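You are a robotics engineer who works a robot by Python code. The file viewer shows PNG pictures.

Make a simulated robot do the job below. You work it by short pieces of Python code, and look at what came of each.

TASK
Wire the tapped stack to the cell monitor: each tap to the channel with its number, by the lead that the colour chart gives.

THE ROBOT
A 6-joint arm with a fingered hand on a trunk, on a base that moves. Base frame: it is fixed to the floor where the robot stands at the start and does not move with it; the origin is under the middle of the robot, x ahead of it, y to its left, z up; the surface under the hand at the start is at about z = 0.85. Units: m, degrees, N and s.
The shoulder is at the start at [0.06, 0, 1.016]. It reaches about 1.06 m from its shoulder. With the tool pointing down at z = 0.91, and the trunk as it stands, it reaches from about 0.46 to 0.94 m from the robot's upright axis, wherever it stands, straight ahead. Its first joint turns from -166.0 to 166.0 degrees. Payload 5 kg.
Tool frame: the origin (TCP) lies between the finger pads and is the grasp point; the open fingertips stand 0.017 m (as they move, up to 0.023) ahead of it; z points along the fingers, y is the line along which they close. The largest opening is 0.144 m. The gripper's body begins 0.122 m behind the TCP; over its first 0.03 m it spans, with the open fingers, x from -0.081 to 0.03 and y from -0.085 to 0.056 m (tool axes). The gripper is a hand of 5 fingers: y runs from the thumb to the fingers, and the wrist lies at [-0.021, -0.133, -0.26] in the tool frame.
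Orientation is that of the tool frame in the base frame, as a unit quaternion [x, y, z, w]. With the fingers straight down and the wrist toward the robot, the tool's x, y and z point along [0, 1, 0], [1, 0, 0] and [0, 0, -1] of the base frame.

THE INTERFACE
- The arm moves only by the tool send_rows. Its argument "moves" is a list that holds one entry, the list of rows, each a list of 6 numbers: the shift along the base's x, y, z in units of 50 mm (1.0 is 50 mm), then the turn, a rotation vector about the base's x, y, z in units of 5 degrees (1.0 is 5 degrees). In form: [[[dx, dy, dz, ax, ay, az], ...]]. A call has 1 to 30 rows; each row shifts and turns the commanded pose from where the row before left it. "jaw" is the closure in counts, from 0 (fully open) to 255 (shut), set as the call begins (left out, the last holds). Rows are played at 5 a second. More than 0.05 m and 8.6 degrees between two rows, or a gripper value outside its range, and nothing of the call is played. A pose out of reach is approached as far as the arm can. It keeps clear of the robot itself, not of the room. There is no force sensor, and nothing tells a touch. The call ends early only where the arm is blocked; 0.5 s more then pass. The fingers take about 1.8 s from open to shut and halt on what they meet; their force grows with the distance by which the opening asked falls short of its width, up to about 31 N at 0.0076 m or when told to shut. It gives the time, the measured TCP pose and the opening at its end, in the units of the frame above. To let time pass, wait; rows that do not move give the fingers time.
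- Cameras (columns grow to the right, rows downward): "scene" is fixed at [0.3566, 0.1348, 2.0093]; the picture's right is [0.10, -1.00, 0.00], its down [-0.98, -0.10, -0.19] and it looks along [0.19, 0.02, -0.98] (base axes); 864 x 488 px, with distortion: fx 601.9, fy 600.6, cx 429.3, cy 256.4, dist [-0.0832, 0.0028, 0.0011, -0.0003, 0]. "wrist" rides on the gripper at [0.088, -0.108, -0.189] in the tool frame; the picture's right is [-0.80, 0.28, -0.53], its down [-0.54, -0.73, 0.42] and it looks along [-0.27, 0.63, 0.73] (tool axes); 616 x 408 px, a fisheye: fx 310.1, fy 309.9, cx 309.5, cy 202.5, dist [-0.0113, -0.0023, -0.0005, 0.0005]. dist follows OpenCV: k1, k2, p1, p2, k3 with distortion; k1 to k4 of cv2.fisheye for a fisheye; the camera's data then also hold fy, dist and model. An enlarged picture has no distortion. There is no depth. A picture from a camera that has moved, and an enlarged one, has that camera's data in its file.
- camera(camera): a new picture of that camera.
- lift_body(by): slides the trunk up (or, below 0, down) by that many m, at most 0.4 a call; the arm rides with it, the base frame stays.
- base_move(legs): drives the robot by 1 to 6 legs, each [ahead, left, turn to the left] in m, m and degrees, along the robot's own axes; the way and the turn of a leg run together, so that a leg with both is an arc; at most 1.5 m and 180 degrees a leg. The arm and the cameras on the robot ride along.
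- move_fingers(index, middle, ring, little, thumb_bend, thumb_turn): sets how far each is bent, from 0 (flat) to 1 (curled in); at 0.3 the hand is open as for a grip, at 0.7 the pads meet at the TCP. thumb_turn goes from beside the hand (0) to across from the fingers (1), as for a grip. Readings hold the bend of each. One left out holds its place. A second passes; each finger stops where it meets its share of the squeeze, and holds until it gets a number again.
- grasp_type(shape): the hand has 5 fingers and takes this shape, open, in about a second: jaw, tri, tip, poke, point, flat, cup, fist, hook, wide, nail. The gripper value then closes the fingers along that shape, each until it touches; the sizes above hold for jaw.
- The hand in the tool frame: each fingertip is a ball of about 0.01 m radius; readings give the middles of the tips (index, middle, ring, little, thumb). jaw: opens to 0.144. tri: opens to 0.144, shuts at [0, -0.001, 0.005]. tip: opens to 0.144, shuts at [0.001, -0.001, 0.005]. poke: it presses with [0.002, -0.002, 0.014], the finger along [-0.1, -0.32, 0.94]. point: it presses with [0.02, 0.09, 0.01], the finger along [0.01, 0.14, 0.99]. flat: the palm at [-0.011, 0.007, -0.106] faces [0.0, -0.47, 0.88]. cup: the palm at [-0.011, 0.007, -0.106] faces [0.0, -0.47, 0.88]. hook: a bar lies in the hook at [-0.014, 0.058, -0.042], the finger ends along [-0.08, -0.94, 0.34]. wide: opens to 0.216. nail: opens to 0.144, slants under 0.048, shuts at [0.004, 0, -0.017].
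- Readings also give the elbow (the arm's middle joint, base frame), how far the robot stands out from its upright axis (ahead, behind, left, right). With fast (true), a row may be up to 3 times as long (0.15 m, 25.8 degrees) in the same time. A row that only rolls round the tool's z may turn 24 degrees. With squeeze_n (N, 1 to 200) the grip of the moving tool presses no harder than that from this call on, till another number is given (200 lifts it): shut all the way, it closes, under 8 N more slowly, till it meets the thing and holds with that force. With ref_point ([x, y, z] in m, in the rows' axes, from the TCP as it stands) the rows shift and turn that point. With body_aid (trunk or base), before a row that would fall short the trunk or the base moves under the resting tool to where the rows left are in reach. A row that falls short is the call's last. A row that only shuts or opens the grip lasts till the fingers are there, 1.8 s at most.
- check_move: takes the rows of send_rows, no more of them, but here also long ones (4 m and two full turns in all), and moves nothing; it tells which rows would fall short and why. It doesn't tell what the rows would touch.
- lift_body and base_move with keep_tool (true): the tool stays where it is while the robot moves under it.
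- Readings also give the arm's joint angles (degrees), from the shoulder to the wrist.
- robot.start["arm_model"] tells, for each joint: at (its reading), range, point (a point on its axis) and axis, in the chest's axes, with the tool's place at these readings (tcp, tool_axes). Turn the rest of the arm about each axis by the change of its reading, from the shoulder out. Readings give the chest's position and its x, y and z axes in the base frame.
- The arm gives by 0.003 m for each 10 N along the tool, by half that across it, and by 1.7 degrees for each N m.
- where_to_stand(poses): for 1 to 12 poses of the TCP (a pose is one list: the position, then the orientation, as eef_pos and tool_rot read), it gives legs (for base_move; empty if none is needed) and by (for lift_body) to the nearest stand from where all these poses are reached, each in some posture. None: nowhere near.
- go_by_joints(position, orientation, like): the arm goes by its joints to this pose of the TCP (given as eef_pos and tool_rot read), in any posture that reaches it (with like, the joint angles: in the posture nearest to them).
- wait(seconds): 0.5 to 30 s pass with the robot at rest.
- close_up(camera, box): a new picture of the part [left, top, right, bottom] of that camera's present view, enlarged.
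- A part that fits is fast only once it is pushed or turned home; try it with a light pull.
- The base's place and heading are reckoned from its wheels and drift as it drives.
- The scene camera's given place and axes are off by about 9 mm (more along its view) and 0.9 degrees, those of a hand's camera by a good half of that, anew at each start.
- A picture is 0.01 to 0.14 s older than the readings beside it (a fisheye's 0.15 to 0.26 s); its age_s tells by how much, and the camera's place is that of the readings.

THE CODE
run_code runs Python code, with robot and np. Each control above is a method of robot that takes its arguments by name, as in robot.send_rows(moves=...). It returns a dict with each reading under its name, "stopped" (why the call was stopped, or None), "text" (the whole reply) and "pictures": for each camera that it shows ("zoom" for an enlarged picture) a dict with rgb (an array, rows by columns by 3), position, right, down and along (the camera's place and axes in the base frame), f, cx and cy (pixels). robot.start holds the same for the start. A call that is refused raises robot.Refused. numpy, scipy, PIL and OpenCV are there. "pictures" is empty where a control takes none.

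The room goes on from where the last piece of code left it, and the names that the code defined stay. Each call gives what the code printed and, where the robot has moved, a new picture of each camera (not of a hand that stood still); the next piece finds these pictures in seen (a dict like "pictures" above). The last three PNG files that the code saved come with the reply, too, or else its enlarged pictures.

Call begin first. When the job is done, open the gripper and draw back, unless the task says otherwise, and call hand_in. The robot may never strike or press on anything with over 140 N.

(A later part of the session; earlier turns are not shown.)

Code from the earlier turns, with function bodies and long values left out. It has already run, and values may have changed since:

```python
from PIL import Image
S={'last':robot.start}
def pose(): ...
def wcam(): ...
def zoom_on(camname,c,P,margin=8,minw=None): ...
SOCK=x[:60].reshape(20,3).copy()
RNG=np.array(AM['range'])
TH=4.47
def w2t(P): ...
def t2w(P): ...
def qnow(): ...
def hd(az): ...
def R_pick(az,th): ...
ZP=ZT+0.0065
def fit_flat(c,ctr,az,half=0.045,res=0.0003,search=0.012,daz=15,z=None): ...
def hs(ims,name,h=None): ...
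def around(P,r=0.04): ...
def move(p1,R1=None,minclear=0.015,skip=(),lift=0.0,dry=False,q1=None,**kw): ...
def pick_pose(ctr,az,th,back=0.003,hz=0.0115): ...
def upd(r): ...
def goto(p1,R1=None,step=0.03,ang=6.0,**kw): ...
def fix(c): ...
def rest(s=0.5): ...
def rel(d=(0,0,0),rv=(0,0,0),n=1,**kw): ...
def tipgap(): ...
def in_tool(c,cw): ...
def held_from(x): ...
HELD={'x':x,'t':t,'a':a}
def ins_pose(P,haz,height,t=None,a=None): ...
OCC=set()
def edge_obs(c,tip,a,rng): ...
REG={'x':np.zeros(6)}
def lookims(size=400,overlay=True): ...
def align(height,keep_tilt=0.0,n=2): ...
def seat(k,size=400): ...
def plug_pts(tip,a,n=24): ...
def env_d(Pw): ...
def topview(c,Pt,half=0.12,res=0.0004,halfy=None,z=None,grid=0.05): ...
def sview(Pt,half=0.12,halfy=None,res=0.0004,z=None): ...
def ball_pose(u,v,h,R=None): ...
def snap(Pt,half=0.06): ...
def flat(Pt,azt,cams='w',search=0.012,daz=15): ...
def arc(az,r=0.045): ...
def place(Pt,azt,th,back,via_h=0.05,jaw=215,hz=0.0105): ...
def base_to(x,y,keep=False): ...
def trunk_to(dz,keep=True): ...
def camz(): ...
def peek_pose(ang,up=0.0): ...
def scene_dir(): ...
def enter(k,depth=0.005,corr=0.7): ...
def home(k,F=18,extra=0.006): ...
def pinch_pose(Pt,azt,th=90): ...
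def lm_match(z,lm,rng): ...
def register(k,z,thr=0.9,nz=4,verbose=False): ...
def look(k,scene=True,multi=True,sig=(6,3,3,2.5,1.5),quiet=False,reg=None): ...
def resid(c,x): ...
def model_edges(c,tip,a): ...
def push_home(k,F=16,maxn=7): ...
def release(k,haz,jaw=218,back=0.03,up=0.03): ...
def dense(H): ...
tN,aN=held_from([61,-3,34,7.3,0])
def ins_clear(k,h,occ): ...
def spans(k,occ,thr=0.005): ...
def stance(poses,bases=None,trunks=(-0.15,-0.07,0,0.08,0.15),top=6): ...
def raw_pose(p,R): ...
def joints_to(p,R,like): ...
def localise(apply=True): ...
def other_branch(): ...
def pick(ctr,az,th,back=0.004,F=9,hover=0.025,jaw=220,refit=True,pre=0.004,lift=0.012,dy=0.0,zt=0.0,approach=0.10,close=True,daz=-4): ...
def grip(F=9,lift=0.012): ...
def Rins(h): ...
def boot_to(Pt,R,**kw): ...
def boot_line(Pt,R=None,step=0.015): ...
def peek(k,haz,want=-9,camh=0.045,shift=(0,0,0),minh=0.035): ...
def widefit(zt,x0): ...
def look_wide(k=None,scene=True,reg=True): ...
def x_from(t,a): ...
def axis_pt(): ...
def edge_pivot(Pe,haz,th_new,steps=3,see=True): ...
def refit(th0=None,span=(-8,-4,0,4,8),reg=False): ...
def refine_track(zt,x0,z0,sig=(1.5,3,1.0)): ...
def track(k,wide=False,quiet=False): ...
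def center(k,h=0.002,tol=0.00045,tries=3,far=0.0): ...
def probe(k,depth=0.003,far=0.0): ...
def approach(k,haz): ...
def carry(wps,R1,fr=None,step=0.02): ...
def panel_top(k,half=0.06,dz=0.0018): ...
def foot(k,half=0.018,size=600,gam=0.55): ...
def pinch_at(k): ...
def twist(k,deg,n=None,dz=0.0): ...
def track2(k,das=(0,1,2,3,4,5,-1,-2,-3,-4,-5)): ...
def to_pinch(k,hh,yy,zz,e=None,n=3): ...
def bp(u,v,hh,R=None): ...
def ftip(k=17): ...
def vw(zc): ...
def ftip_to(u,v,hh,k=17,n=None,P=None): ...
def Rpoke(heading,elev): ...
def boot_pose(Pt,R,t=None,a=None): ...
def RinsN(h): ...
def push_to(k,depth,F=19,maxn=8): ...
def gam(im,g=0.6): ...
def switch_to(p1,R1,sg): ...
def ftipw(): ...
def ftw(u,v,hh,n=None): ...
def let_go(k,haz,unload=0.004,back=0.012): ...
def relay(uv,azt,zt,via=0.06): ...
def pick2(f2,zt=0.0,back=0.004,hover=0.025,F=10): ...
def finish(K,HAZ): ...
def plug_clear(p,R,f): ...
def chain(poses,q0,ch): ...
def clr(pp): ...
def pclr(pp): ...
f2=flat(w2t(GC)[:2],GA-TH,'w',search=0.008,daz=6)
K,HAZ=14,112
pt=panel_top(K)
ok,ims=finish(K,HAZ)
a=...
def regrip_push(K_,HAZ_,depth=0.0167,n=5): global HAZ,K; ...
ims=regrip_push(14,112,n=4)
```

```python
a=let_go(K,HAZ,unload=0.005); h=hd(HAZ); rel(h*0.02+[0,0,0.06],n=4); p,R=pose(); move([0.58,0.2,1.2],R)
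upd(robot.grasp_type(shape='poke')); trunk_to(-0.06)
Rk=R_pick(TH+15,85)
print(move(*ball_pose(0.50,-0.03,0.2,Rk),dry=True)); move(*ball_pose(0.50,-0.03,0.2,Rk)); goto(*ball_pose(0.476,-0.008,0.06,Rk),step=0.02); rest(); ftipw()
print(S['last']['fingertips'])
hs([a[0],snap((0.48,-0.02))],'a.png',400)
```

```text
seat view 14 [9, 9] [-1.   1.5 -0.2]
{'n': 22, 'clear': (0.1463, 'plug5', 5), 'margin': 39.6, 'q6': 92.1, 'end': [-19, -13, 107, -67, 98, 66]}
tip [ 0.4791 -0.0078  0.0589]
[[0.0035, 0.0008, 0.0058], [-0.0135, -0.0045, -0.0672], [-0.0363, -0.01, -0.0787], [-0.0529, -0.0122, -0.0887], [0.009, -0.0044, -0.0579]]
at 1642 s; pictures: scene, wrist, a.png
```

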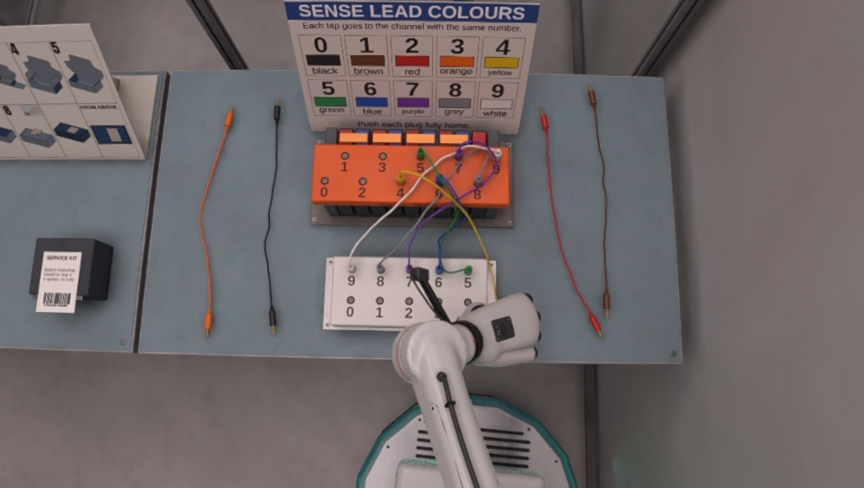

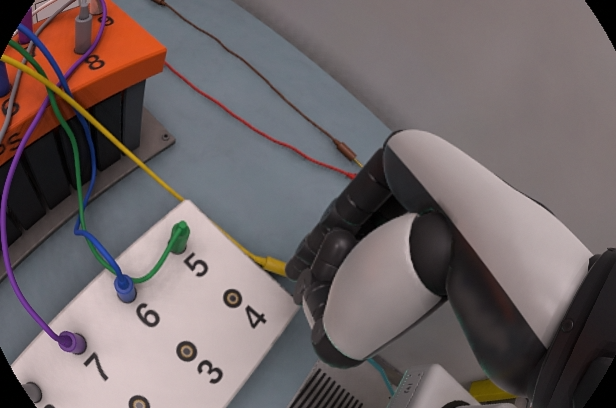

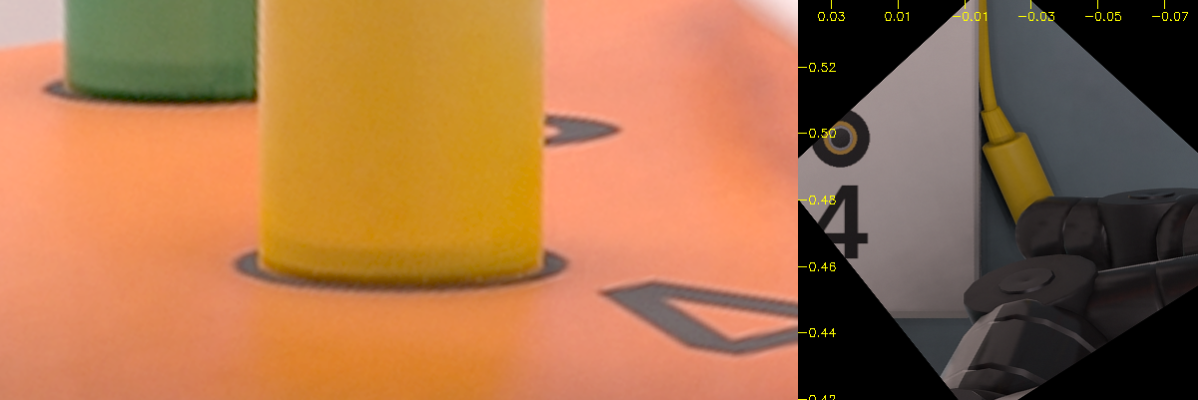

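```python
ftw(0.478,-0.0075,0.03); ftw(0.478,-0.0075,0.0145); ftw(0.488,-0.02,0.0135); ftw(0.497,-0.032,0.0112); ims=[snap((0.50,-0.05))]
ftw(0.512,-0.06,0.0112); ims.append(snap((0.51,-0.07)))
ftw(0.524,-0.085,0.0112); ims.append(snap((0.51,-0.09)))
ftw(0.52,-0.078,0.05); rest(1.0); ims.append(snap((0.51,-0.08)))
hs(ims,'a.png',350)
```

```text
tip [ 0.4791 -0.0078  0.0589]
tip [ 0.4761 -0.0069  0.0293]
tip [ 0.4773 -0.0081  0.0158]
tip [ 0.4877 -0.0164  0.0172]
tip [ 0.4959 -0.0326  0.0101]
tip [ 0.5125 -0.0635  0.0116]
tip [ 0.5221 -0.0831  0.0096]
at 1655 s; pictures: scene, wrist, a.png
```

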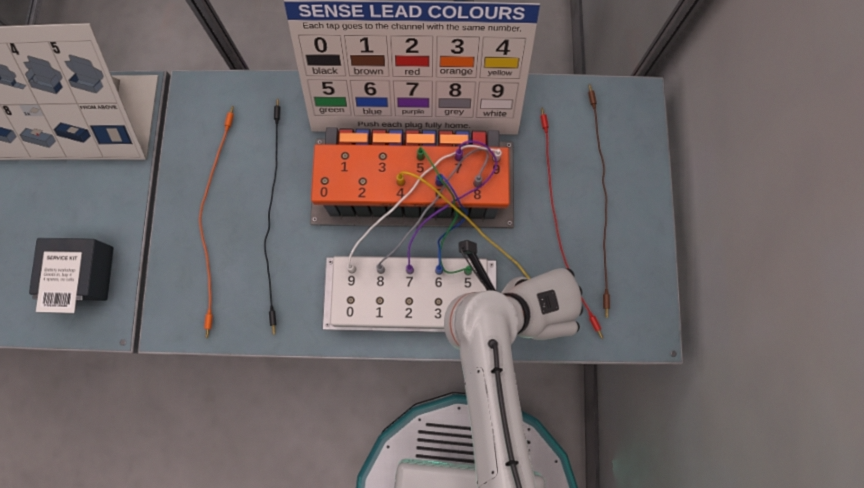

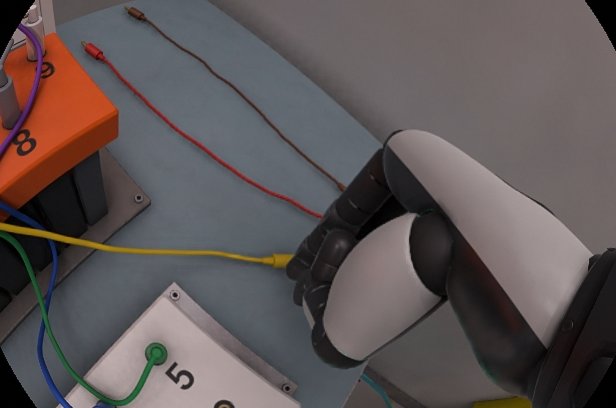

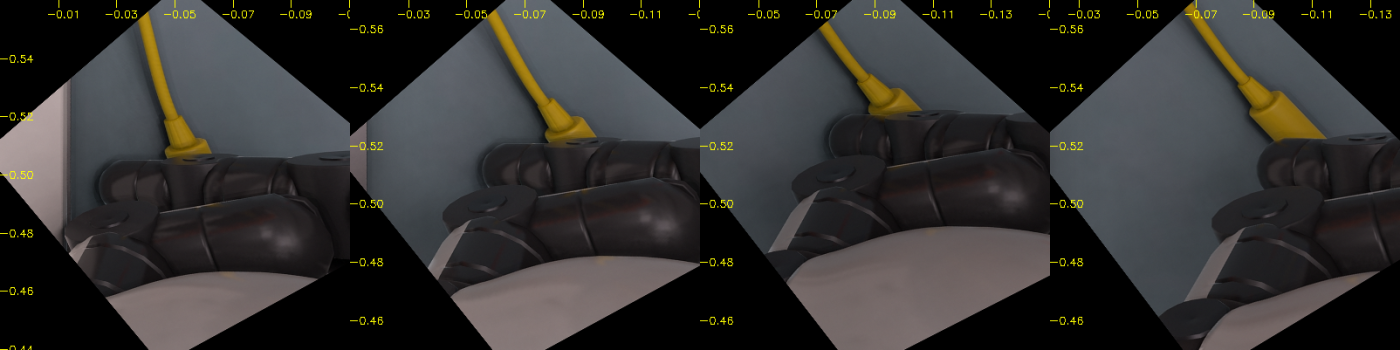

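```python
rel([0,0.03,0.12],n=4); p,R=pose(); move([0.58,0.15,1.22],R); upd(robot.grasp_type(shape='nail')); rel(jaw=220,squeeze_n=9); rest()
f=flat((0.52,-0.103),220,'s',search=0.015); GC,GA=f[0],f[1]
for daz in (-4,-10,-16): pp=pick_pose(GC,GA+daz,59,0.004,0.0095); print(daz,clr(pp),pclr(pp))
pp=pick_pose(GC,GA-4,59,0.004,0.0095); print(spans(4,OCC))
for hh in (190,205,220):
    print(hh,round(ins_clear(4,hh,OCC)*1000,1)); stance([pp,ins_pose(SOCK[4],hh,-0.018,tN,aN)],bases=[(0,0),(-0.05,0.0)],top=3)
hs([f[3],sview((0.58,-0.04),0.14,0.13,0.0006,z=0.87)],'a.png')
```

```text
flat s [ 0.526  -0.1017] az_t 224.5 score 10.2
-4 {'mon': 0.0046, 'stack': 0.0123} (0.0342, 'plug5')
-10 {'mon': 0.015, 'stack': 0.0085} (0.0396, 'plug5')
-16 {'mon': 0.0225, 'stack': 0.0099} (0.0464, 'plug5')
[(120, 265, 51)]
190 49.5
(342, (-0.05, 0.0), 0.15, [[4, 74, 46, -124, -135, 102], [17, 32, 140, -50, -78, -39]])
205 44.5
(240, (0, 0), 0, [[4, 50, 68, -122, -139, 104], [24, 6, 141, -77, -87, -9]])
(249, (0, 0), 0.08, [[4, 56, 68, -130, -127, 96], [24, 20, 140, -74, -84, -24]])
(257, (0, 0), 0.15, [[4, 64, 66, -134, -120, 91], [24, 33, 137, -70, -82, -35]])
220 39.1
(216, (0, 0), 0, [[4, 50, 68, -122, -139, 104], [24, 14, 129, -84, -99, -3]])
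(222, (0, 0), 0.08, [[4, 56, 68, -130, -127, 96], [24, 26, 129, -85, -93, -16]])
(228, (0, 0), 0.15, [[4, 64, 66, -134, -120, 91], [24, 37, 126, -85, -88, -26]])
at 1664 s; pictures: scene, wrist, a.png
```

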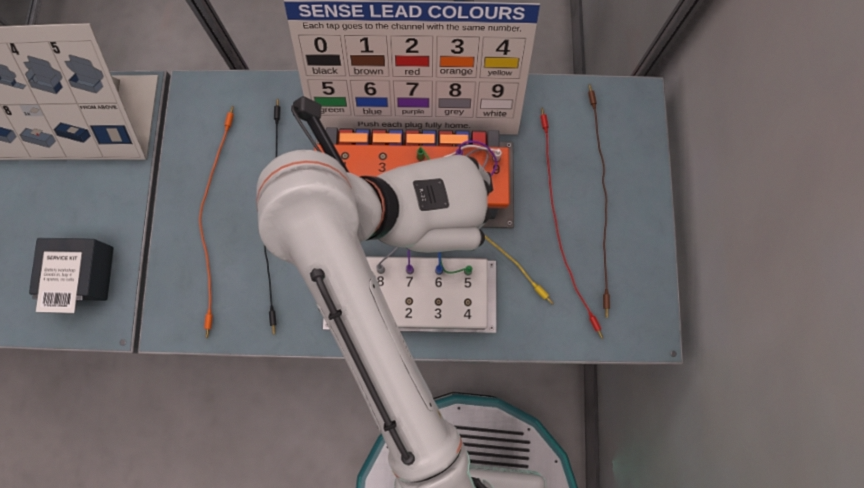

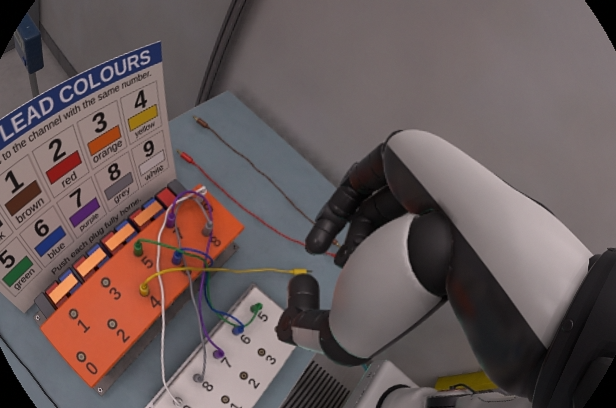

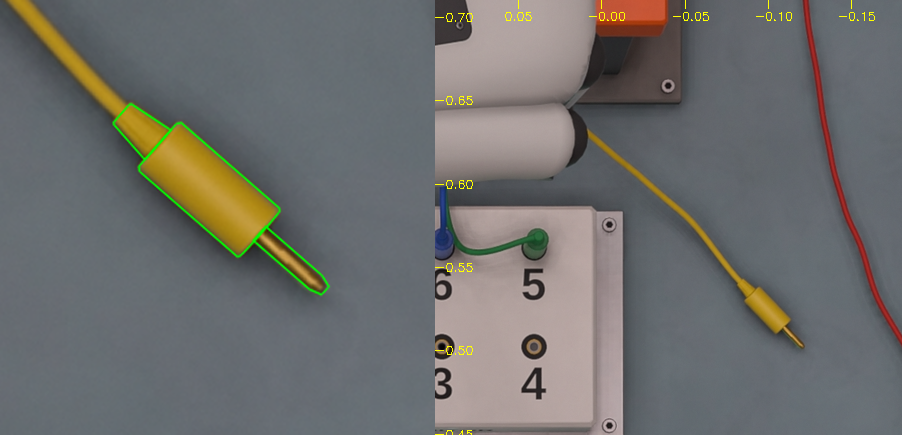

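```python
def pick2(f2,zt=0.0,back=0.004,hover=0.025,F=10,daz=-4):
    ims=pick(f2[0],f2[1],59,back=back,approach=0,refit=False,hover=hover,close=False,jaw=None,zt=zt,daz=daz)
    z=fix(zoom_on('wrist',fix(wcam()),around(f2[0]),3,103)); f3=fit_flat(z,f2[0],f2[1],search=0.012,daz=14,z=ZP+zt); S['f3']=f3
    d=(f3[0]-f2[0])[:2]; a=hd(f2[1])[:2]; print('moved along,across mm',np.round([d@a*1000,(a[0]*d[1]-a[1]*d[0])*1000],1),'daz',round(f3[1]-f2[1],1),'score',round(f3[2],1))
    if np.linalg.norm(d)>0.0045 or abs(f3[1]-f2[1])>7 or f3[2]<5: return False,ims+[f3[3]]
    return True,grip(F)
pp=pick_pose(GC,GA-8,59,0.004,0.0095)
trunk_to(0.04); switch_to(np.array([0.60,0.12,1.25]),RinsN(200),-1); rest(); localise()
print(move(pp[0]+[-0.02,0.0,0.16],pp[1],dry=True)); move(pp[0]+[-0.02,0.0,0.16],pp[1])
print(move(pp[0]+[0,0,0.03],pp[1],minclear=0.003,dry=True)); move(pp[0]+[0,0,0.03],pp[1],minclear=0.003,step=0.02); rest()
f2=flat(w2t(GC)[:2],GA-TH,'w',search=0.012,daz=8)
hs([f2[3],snap((0.53,-0.10))],'a.png',400)
```

```text
[-31.   10.4   0.   73.5 -78.7 120.6  57.1] [array([ 12.4937,  -9.1146,   0.    , 107.4364, -84.2738, -85.8671,  43.4455])]
sweep (0.223, 'back', 1)
joints [12.4, -9.1, 0.0, 107.4, -84.2, -85.9, 43.4]
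localise n 7 shift mm [ 0.4 -0.3  0.3] deg [ 0.   -0.02  0.07] rms 0.35
Traceback (most recent call last):
  File "code237", line 9, in <module>
    print(move(pp[0]+[-0.02,0.0,0.16],pp[1],dry=True)); move(pp[0]+[-0.02,0.0,0.16],pp[1])
          ~~~~^^^^^^^^^^^^^^^^^^^^^^^^^^^^^^^^^^^^^^^
  File "code18", line 46, in move
    if best is None: raise RuntimeError(f'no path {cands}')
                     ^^^^^^^^^^^^^^^^^^^^^^^^^^^^^^^^^^^^^^
RuntimeError: no path [None]
at 1674 s; pictures: scene, wrist, 3889_zoom.png, 3890_zoom.png
```

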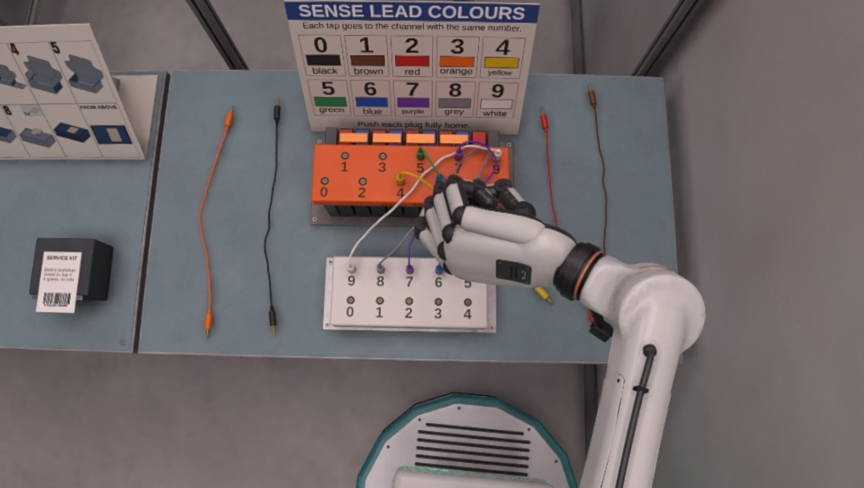

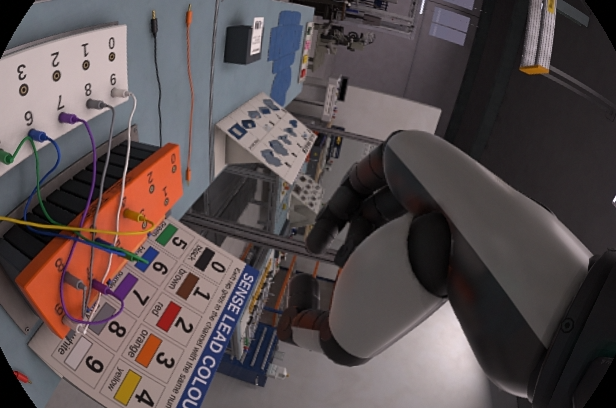

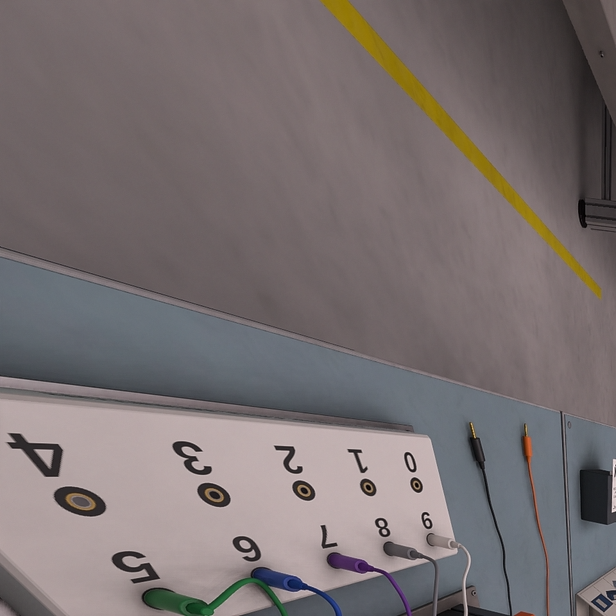

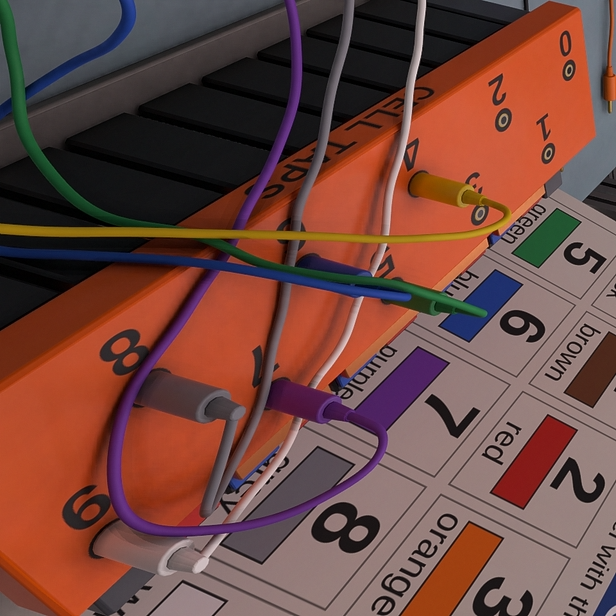

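```python
trunk_to(0.13)
pa=pp[0]+[-0.02,-0.01,0.10]
print(move(pa,pp[1],dry=True)); move(pa,pp[1])
print(move(pp[0]+[0,0,0.03],pp[1],minclear=0.003,dry=True)); move(pp[0]+[0,0,0.03],pp[1],minclear=0.003,step=0.02); rest()
f2=flat(w2t(GC)[:2],GA-TH,'w',search=0.012,daz=8)
hs([f2[3],snap((0.53,-0.10))],'a.png',400)
```

```text
{'n': 19, 'clear': (0.0626, 'stack', 18), 'margin': 30.5, 'q6': 82.5, 'end': [6, 49, 74, -127, -129, 99]}
{'n': 3, 'clear': (0.0092, 'stack', 18), 'margin': 34.5, 'q6': 124.2, 'end': [5, 59, 67, -129, -124, 96]}
flat w [ 0.527  -0.1037] az_t 224.0 score 7.4
at 1682 s; pictures: scene, wrist, a.png
```

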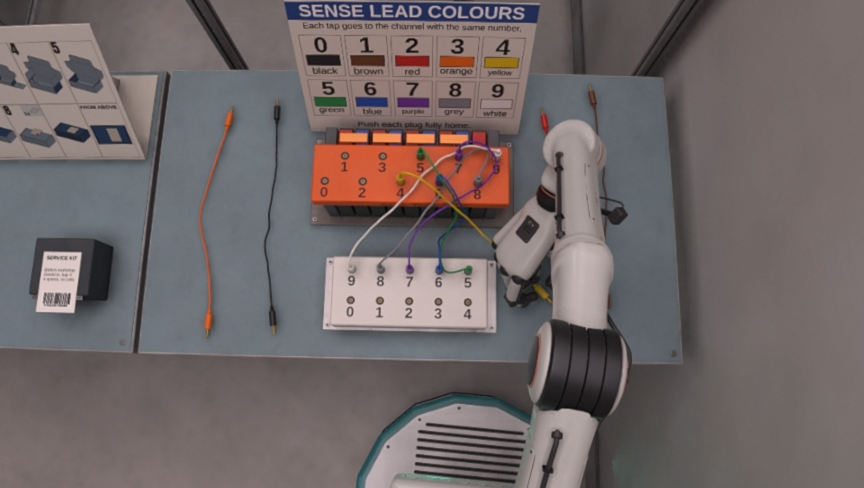

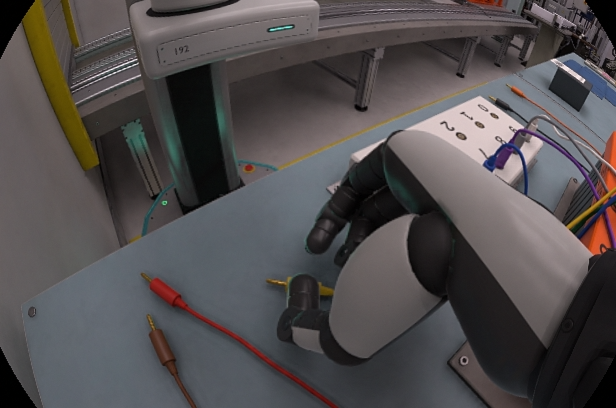

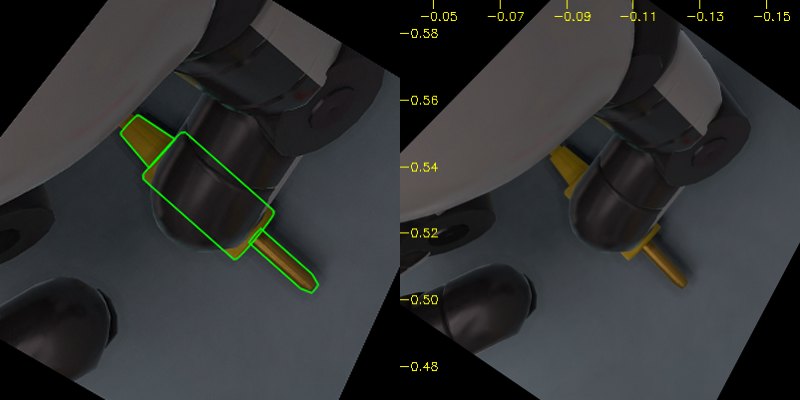

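```python
ok,i0=pick2(f2,daz=-8); K,HAZ=4,212; ims=[]
if ok:
    carry([(0.53,-0.09,0.93),(0.515,-0.08,0.975),(0.51,-0.04,1.0),(0.505,0.01,1.0)],Rins(HAZ),fr=[0.0,0.4,0.9,1.0]); rest()
    i0.append(refit()); print(qnow(),tipgap())
    ims=peek(K,HAZ,want=-9-0.8*max(0,60-HELD['x'][0]))
hs(i0+ims,'a.png',380)
```

```text
down [ 5.  -0.1  0.4]
moved along,across mm [-2.7 -0.6] daz -1.5 score 11.8
grip gap 29.0 29.5 z [ 4.5  2.1 10.6]
look lm []  d [0. 0. 0.] held [57.2 -9.1 35.7  5.8 -2.3] [69.] gap 29.5
refit [([60.1, -6.0, 36.3, 6.9, -2.0], 56), ([59.3, -5.8, 36.2, 5.8, -2.6], 57), ([59.3, -5.8, 36.2, 5.8, -2.6], 57), ([59.3, -5.8, 36.2, 5.8, -2.6], 57)]
[ 27.2  23.9   0.  128.7 -82.8 -94.9  -5.9] 26.9
peek ang -15 up 0.02 [-8.4 12.8]
look lm [14] [0.16 0.2  0.05] d [-0.1 -0.1 -0. ] held [61.5 -7.6 36.1  5.7 -2.6] [58. 46.] gap 26.9
[([61.5, -7.6, 36.1, 5.7, -2.6], 150), ([61.5, -7.6, 36.1, 5.7, -2.6], 150), ([61.5, -7.6, 36.1, 5.7, -2.6], 150), ([61.5, -7.6, 36.1, 5.7, -2.6], 150)]
at 1698 s; pictures: scene, wrist, a.png
```

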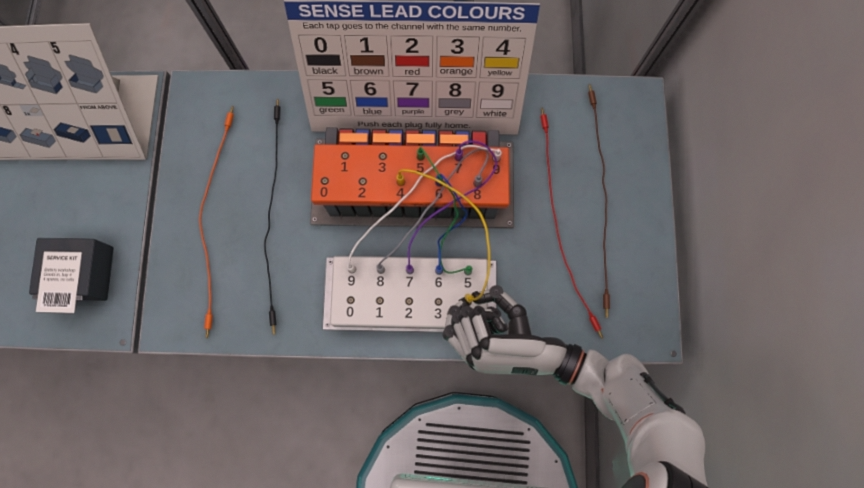

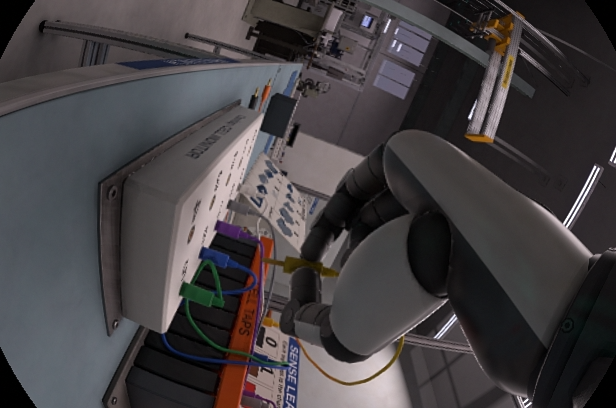

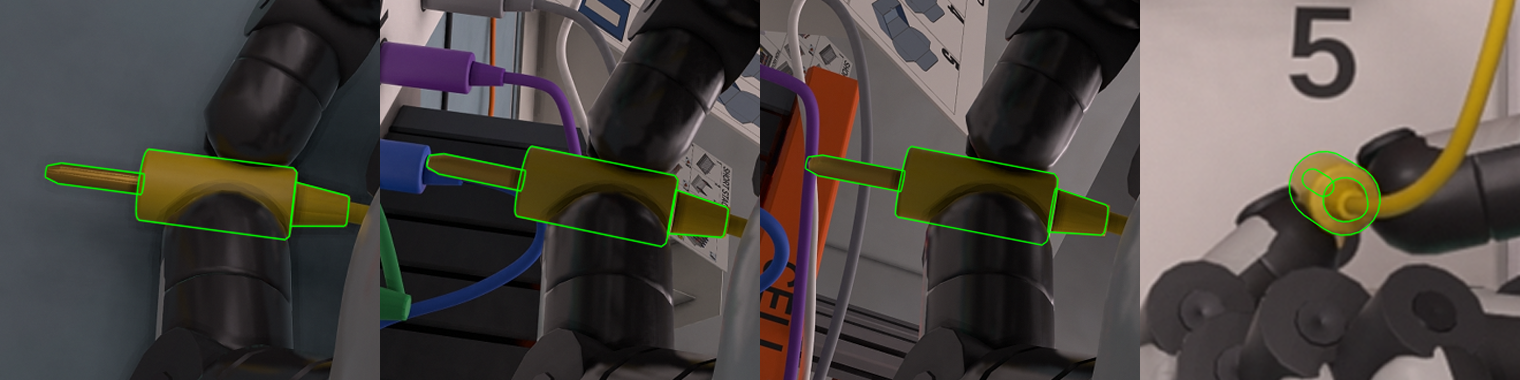

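```python
def finish(K,HAZ):
    ok=probe(K); ims=[foot(K,half=0.03)]
    if ok:
        z=push_to(K,0.0168,maxn=10); ok=z<-0.0168
        if ok:
            rel([0,0,-0.003],n=2); rest(); e,a=track(K,True)
        ims.append(foot(K,half=0.03))
    return ok,ims
approach(K,HAZ); center(K); a0=foot(K,half=0.03)
ok,ims=finish(K,HAZ)
Image.fromarray(np.vstack([a0]+ims)).save('a.png')
```

```text
track lm [13] 0.25 held [61.8 -7.5 35.9  5.7 -3. ] [55.] gap 26.9 | far,left,z [1.2 4.2 9.5] tilt [-0.2 -0.1]
track lm [9] 0.28 held [61.6 -7.6 35.9  5.7 -3. ] [57.] gap 27.9 | far,left,z [ 0.1 -0.7  3.1] tilt [-0. -0.]
track lm [9] 0.26 held [61.6 -7.6 35.9  5.7 -3. ] [62.] gap 27.9 | far,left,z [-0.8  0.5  1.5] tilt [-0.1 -0. ]
track lm [9] 0.22 held [61.6 -7.6 35.9  5.7 -3. ] [57.] gap 27.9 | far,left,z [-0.5 -0.6  2.1] tilt [ 0.  -0.1]
track lm [9] 0.23 held [61.6 -7.6 35.9  5.7 -3. ] [56.] gap 27.9 | far,left,z [ 0.7 -0.2  2.4] tilt [-0.  -0.1]
track lm [6] 0.21 held [62.2 -7.3 36.   5.7 -3.1] [53.] gap 26.5 | far,left,z [ 0.7 -0.1 -3. ] tilt [-0.6 -0.1]
probe True
track lm [4] 0.19 held [61.5 -7.6 35.9  5.7 -2.4] [54.] gap 27.2 | far,left,z [ 0.2  0.1 -6.5] tilt [ 0.1 -0.1]
track lm [3] 0.19 held [64.6 -6.2 34.6  5.7 -3.3] [42.] gap 25.7 | far,left,z [ -1.2   0.2 -10.4] tilt [-3.2 -0.6]
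track lm [1] 1.31 held [64.1 -6.5 34.4  5.7 -3.1] [41.] gap 26.5 | far,left,z [ -1.8   0.2 -11.3] tilt [-2.7 -0.6]
track lm [1] 1.28 held [63.6 -6.7 33.9  5.7 -3. ] [37.] gap 27.0 | far,left,z [ -4.   -0.2 -13.3] tilt [-2.1 -0.6]
track lm [] 1.2 held [63.4 -6.8 34.2  5.7 -3. ] [28.] gap 27.0 | far,left,z [ -2.7  -0.5 -17. ] tilt [-2.  -0.5]
track lm [] 1.2 held [63.  -6.9 34.   5.7 -2.8] [28.] gap 27.0 | far,left,z [ -1.6  -0.8 -18.5] tilt [-1.6 -0.6]
at 1714 s; pictures: scene, wrist, a.png
```

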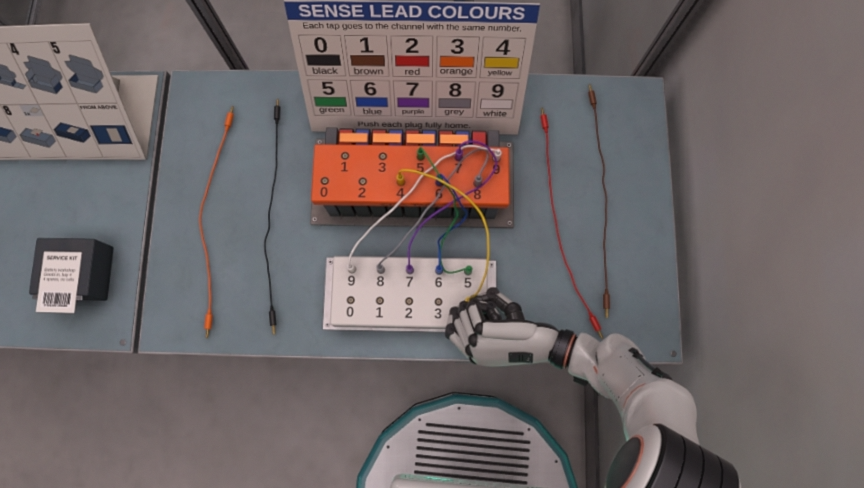

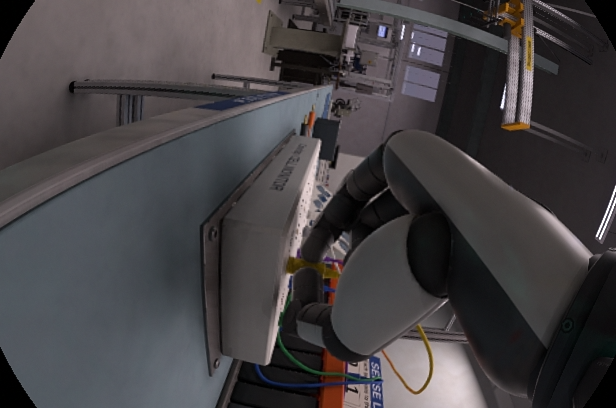

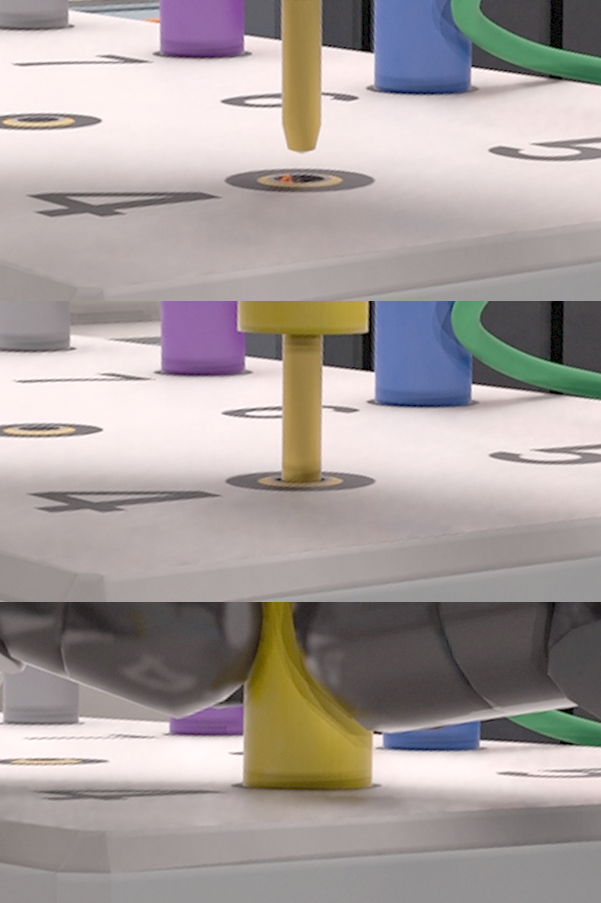

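```python
a=let_go(K,HAZ,unload=0.006,back=0.016); h=hd(HAZ); rel(h*0.015+[0,0,0.03],n=3); rel([0,0,0.06],n=2); rest()
p,R=pose(); trunk_to(0.04); move([0.42,0.02,1.2],R); rest()
hs([a[0]],'a.png'); hs([sview((0.66,0.28),0.34,0.26,0.0007,z=0.92)],'b.png')
for k in (3,13): print(k,spans(k,OCC))
```

```text
seat view 4 [10, 10] [-1.1  1.9 -1. ]
3 [(120, 175, 26), (240, 245, 8)]
13 [(70, 120, 41), (185, 185, 5)]
at 1727 s; pictures: scene, wrist, a.png, b.png
```

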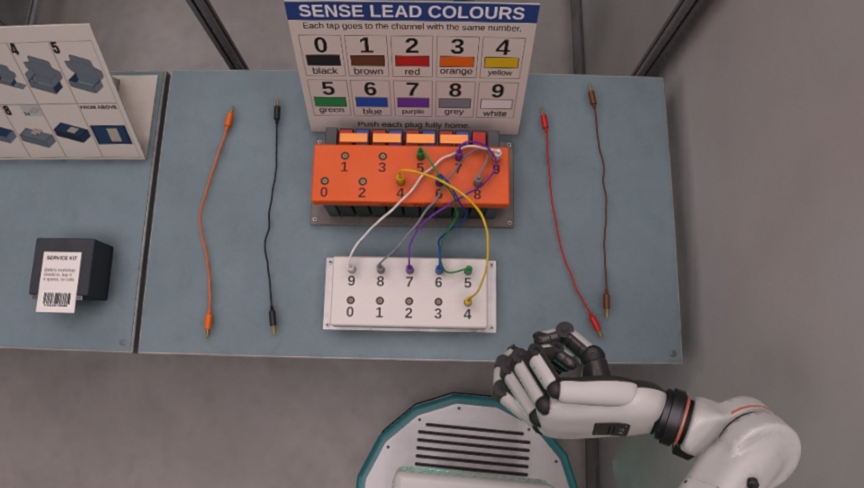

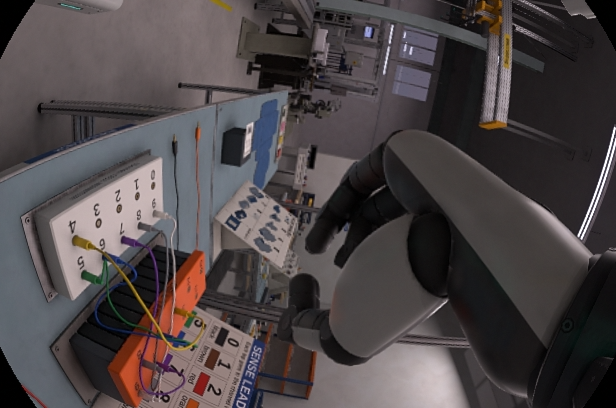

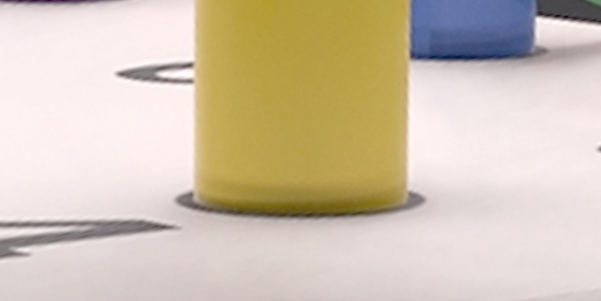

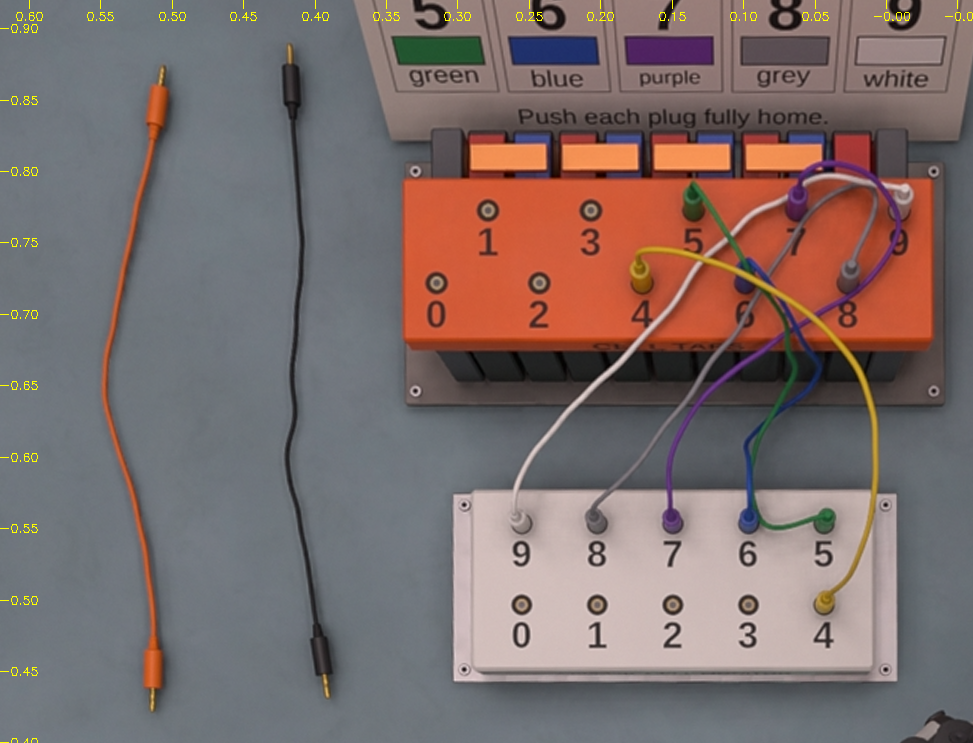

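```python
import inspect
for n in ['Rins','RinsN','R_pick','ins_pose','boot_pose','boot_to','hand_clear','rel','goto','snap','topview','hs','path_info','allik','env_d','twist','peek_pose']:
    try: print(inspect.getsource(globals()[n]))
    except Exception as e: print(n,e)
print(qnow(),S['last']['chest position'],HELD)
im=sview((0.69,0.15),half=0.56,halfy=0.33,res=0.0008)
print(type(im))
hs([im],'a.png',825)
```

```text
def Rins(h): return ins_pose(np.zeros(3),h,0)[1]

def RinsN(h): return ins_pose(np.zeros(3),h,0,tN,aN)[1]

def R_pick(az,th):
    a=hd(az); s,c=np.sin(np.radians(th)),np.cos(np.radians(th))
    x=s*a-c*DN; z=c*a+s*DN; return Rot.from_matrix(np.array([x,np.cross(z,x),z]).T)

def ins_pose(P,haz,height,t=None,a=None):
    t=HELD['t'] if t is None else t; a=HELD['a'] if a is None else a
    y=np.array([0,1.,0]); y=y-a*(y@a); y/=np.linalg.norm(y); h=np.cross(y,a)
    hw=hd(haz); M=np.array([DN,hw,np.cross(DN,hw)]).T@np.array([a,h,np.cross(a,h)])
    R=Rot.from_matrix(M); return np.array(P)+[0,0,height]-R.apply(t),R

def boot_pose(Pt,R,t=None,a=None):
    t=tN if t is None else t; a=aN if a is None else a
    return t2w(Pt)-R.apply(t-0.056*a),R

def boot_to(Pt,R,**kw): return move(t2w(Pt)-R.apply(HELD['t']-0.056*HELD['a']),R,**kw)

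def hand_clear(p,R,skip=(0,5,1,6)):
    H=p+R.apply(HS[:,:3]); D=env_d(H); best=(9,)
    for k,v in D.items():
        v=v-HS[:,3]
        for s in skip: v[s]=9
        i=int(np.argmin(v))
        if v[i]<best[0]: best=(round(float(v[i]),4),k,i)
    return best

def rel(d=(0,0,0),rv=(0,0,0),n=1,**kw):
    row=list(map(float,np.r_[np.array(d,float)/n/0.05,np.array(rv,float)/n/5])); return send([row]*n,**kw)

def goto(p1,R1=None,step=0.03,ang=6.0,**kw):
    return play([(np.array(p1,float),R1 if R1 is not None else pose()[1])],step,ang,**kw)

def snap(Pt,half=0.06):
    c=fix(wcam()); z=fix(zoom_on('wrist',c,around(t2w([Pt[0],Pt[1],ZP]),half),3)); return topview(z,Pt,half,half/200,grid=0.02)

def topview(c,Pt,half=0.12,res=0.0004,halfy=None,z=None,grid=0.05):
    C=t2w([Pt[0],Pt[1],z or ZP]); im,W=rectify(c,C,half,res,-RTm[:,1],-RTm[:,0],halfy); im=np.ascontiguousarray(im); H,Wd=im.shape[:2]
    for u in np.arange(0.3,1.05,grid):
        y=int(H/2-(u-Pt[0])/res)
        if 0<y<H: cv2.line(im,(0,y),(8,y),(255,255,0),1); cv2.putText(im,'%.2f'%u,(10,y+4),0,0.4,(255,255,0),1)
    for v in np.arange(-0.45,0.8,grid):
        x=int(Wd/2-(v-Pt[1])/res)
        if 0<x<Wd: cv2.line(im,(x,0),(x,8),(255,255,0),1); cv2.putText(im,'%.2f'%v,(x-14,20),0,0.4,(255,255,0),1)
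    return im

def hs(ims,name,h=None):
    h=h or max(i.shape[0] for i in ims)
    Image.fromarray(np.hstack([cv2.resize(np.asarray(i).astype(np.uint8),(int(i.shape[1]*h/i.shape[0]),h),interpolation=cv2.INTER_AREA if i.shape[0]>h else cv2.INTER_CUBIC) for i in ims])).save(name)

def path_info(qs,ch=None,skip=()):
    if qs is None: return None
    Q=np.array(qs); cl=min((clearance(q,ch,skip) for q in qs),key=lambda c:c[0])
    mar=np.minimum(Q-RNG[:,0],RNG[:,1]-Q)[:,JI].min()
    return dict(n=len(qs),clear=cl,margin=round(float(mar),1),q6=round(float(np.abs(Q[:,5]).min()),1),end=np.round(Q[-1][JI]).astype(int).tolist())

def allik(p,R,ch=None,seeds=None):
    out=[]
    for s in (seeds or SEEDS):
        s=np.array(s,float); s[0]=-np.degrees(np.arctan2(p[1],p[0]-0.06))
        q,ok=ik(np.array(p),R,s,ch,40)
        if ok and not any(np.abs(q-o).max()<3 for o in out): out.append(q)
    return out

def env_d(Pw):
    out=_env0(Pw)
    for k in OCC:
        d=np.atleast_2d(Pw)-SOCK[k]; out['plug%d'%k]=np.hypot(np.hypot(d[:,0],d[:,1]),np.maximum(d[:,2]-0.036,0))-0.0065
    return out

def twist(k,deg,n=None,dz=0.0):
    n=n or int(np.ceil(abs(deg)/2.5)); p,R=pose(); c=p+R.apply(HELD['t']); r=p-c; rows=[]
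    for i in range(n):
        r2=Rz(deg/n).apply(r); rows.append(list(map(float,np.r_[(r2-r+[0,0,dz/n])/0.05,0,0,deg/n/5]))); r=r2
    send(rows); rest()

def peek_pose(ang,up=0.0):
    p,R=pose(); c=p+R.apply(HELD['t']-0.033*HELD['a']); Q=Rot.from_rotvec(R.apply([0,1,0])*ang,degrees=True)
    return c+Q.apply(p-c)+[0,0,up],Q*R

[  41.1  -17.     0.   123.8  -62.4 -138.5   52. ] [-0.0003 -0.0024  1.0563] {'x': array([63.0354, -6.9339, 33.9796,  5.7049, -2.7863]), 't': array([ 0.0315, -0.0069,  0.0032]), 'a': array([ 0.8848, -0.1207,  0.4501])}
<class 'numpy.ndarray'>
at 1727 s; pictures: a.png
```

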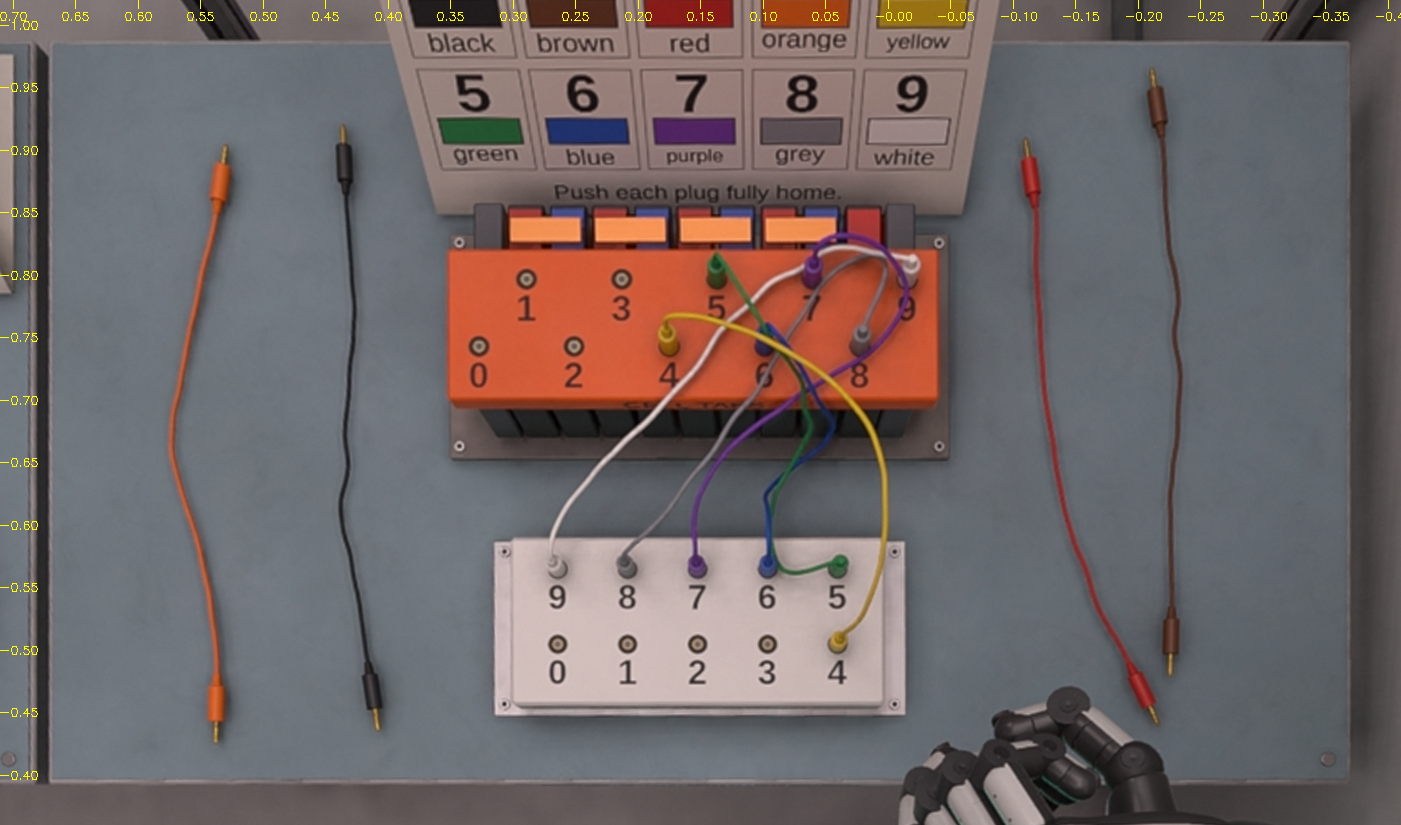

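```python
FF={}
ims=[]
for n,(P,az) in dict(on=((0.460,0.537),180),of=((0.874,0.533),-7),kn=((0.468,0.412),189),kf=((0.888,0.434),2)).items():
    f=flat(P,az,'s'); FF[n]=f; pp=pick_pose(f[0],f[1]-4,59,0.004,0.0095); print(n,clr(pp),pclr(pp)); ims.append(f[3])
hs(ims,'a.png',300)
for k in (3,13): print(k,spans(k,OCC))
```

```text
flat s [0.4564 0.5365] az_t 179.0 score 10.6
on {'stack': 0.0735} (0.1292, 'plug9')
flat s [0.8725 0.5334] az_t -8.0 score 10.2
of {'sign2': -0.0026} (0.1051, 'sign')
flat s [0.4659 0.412 ] az_t 189.0 score 8.1
kn {'mon': 0.0473, 'stack': 0.0302} (0.0585, 'plug9')
flat s [0.8883 0.4343] az_t 2.5 score 8.2
kf {'stack': 0.0504, 'sign': 0.0008, 'sign2': 0.0827} (0.0008, 'sign')
3 [(120, 175, 26), (240, 245, 8)]
13 [(70, 120, 41), (185, 185, 5)]
at 1727 s; pictures: a.png
```

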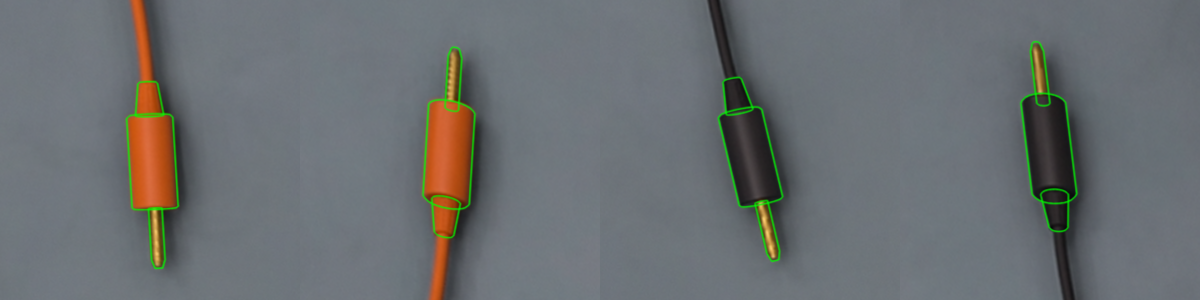

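```python
print(S['last']['text'][-900:])
print(RNG)
B=[(0,0.15),(0,0.3),(0,0.45),(0,0.6),(-0.1,0.3),(-0.1,0.45)]
pv=pick_pose(FF['of'][0],FF['of'][1]+180,90,0,0.0095); print('vert',clr(pv)); o=stance([pv],bases=B,top=4)
pf=pick_pose(t2w([0.865,0.495,0]),-10+TH-4,59,0.004,0.0095); print('far',clr(pf))
for h in (75,90,105):
    print('h',h,ins_clear(13,h,OCC)); o=stance([pf,ins_pose(SOCK[13],h,0.0,tN,aN)],bases=B,top=4)
```

```text
t: 1726.8
eef_pos: [0.4112, 0.0251, 1.2011]
tool_rot: [-0.208, 0.832, 0.197, 0.474]
gripper_width: 0.0195
shape: nail
bend: [0.72, 0.93, 0.95, 0.96, 0.5, 1.0]
fingertips: [[0.0039, 0.021, -0.0169], [-0.0123, -0.0054, -0.0668], [-0.0364, -0.0099, -0.0788], [-0.0514, -0.0118, -0.0891], [0.0037, -0.0205, -0.0168]]
joint angles: [41.1, -17.0, 0.0, 123.8, -62.4, -138.5, 52.0]
elbow: [0.0022, 0.0413, 1.4068]
trunk travel left (down, up): [-0.466, 0.124]
robot x, y, heading: [-0.0087, -0.002, 0.6]
stands out: [0.451, 0.319, 0.319, 0.319]
chest position: [-0.0074, -0.0002, 1.0563]
chest axes: [[1.0, 0.0072, -0.0001], [-0.0072, 1.0, -0.0002], [0.0001, 0.0002, 1.0]]
[[-164.  164.]
 [ -84.  118.]
 [   0.    0.]
 [   2.  147.]
 [-164.  164.]
 [-164.  164.]
 [-172.  172.]]
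vert {'sign': 0.017, 'sign2': 0.0866}
far {'sign': 0.0698, 'sign2': 0.0073}
h 75 0.04000555668859959
h 90 0.03305115145031882
h 105 0.02102731894315032
at 1727 s; pictures: none, as the robot has not moved
```

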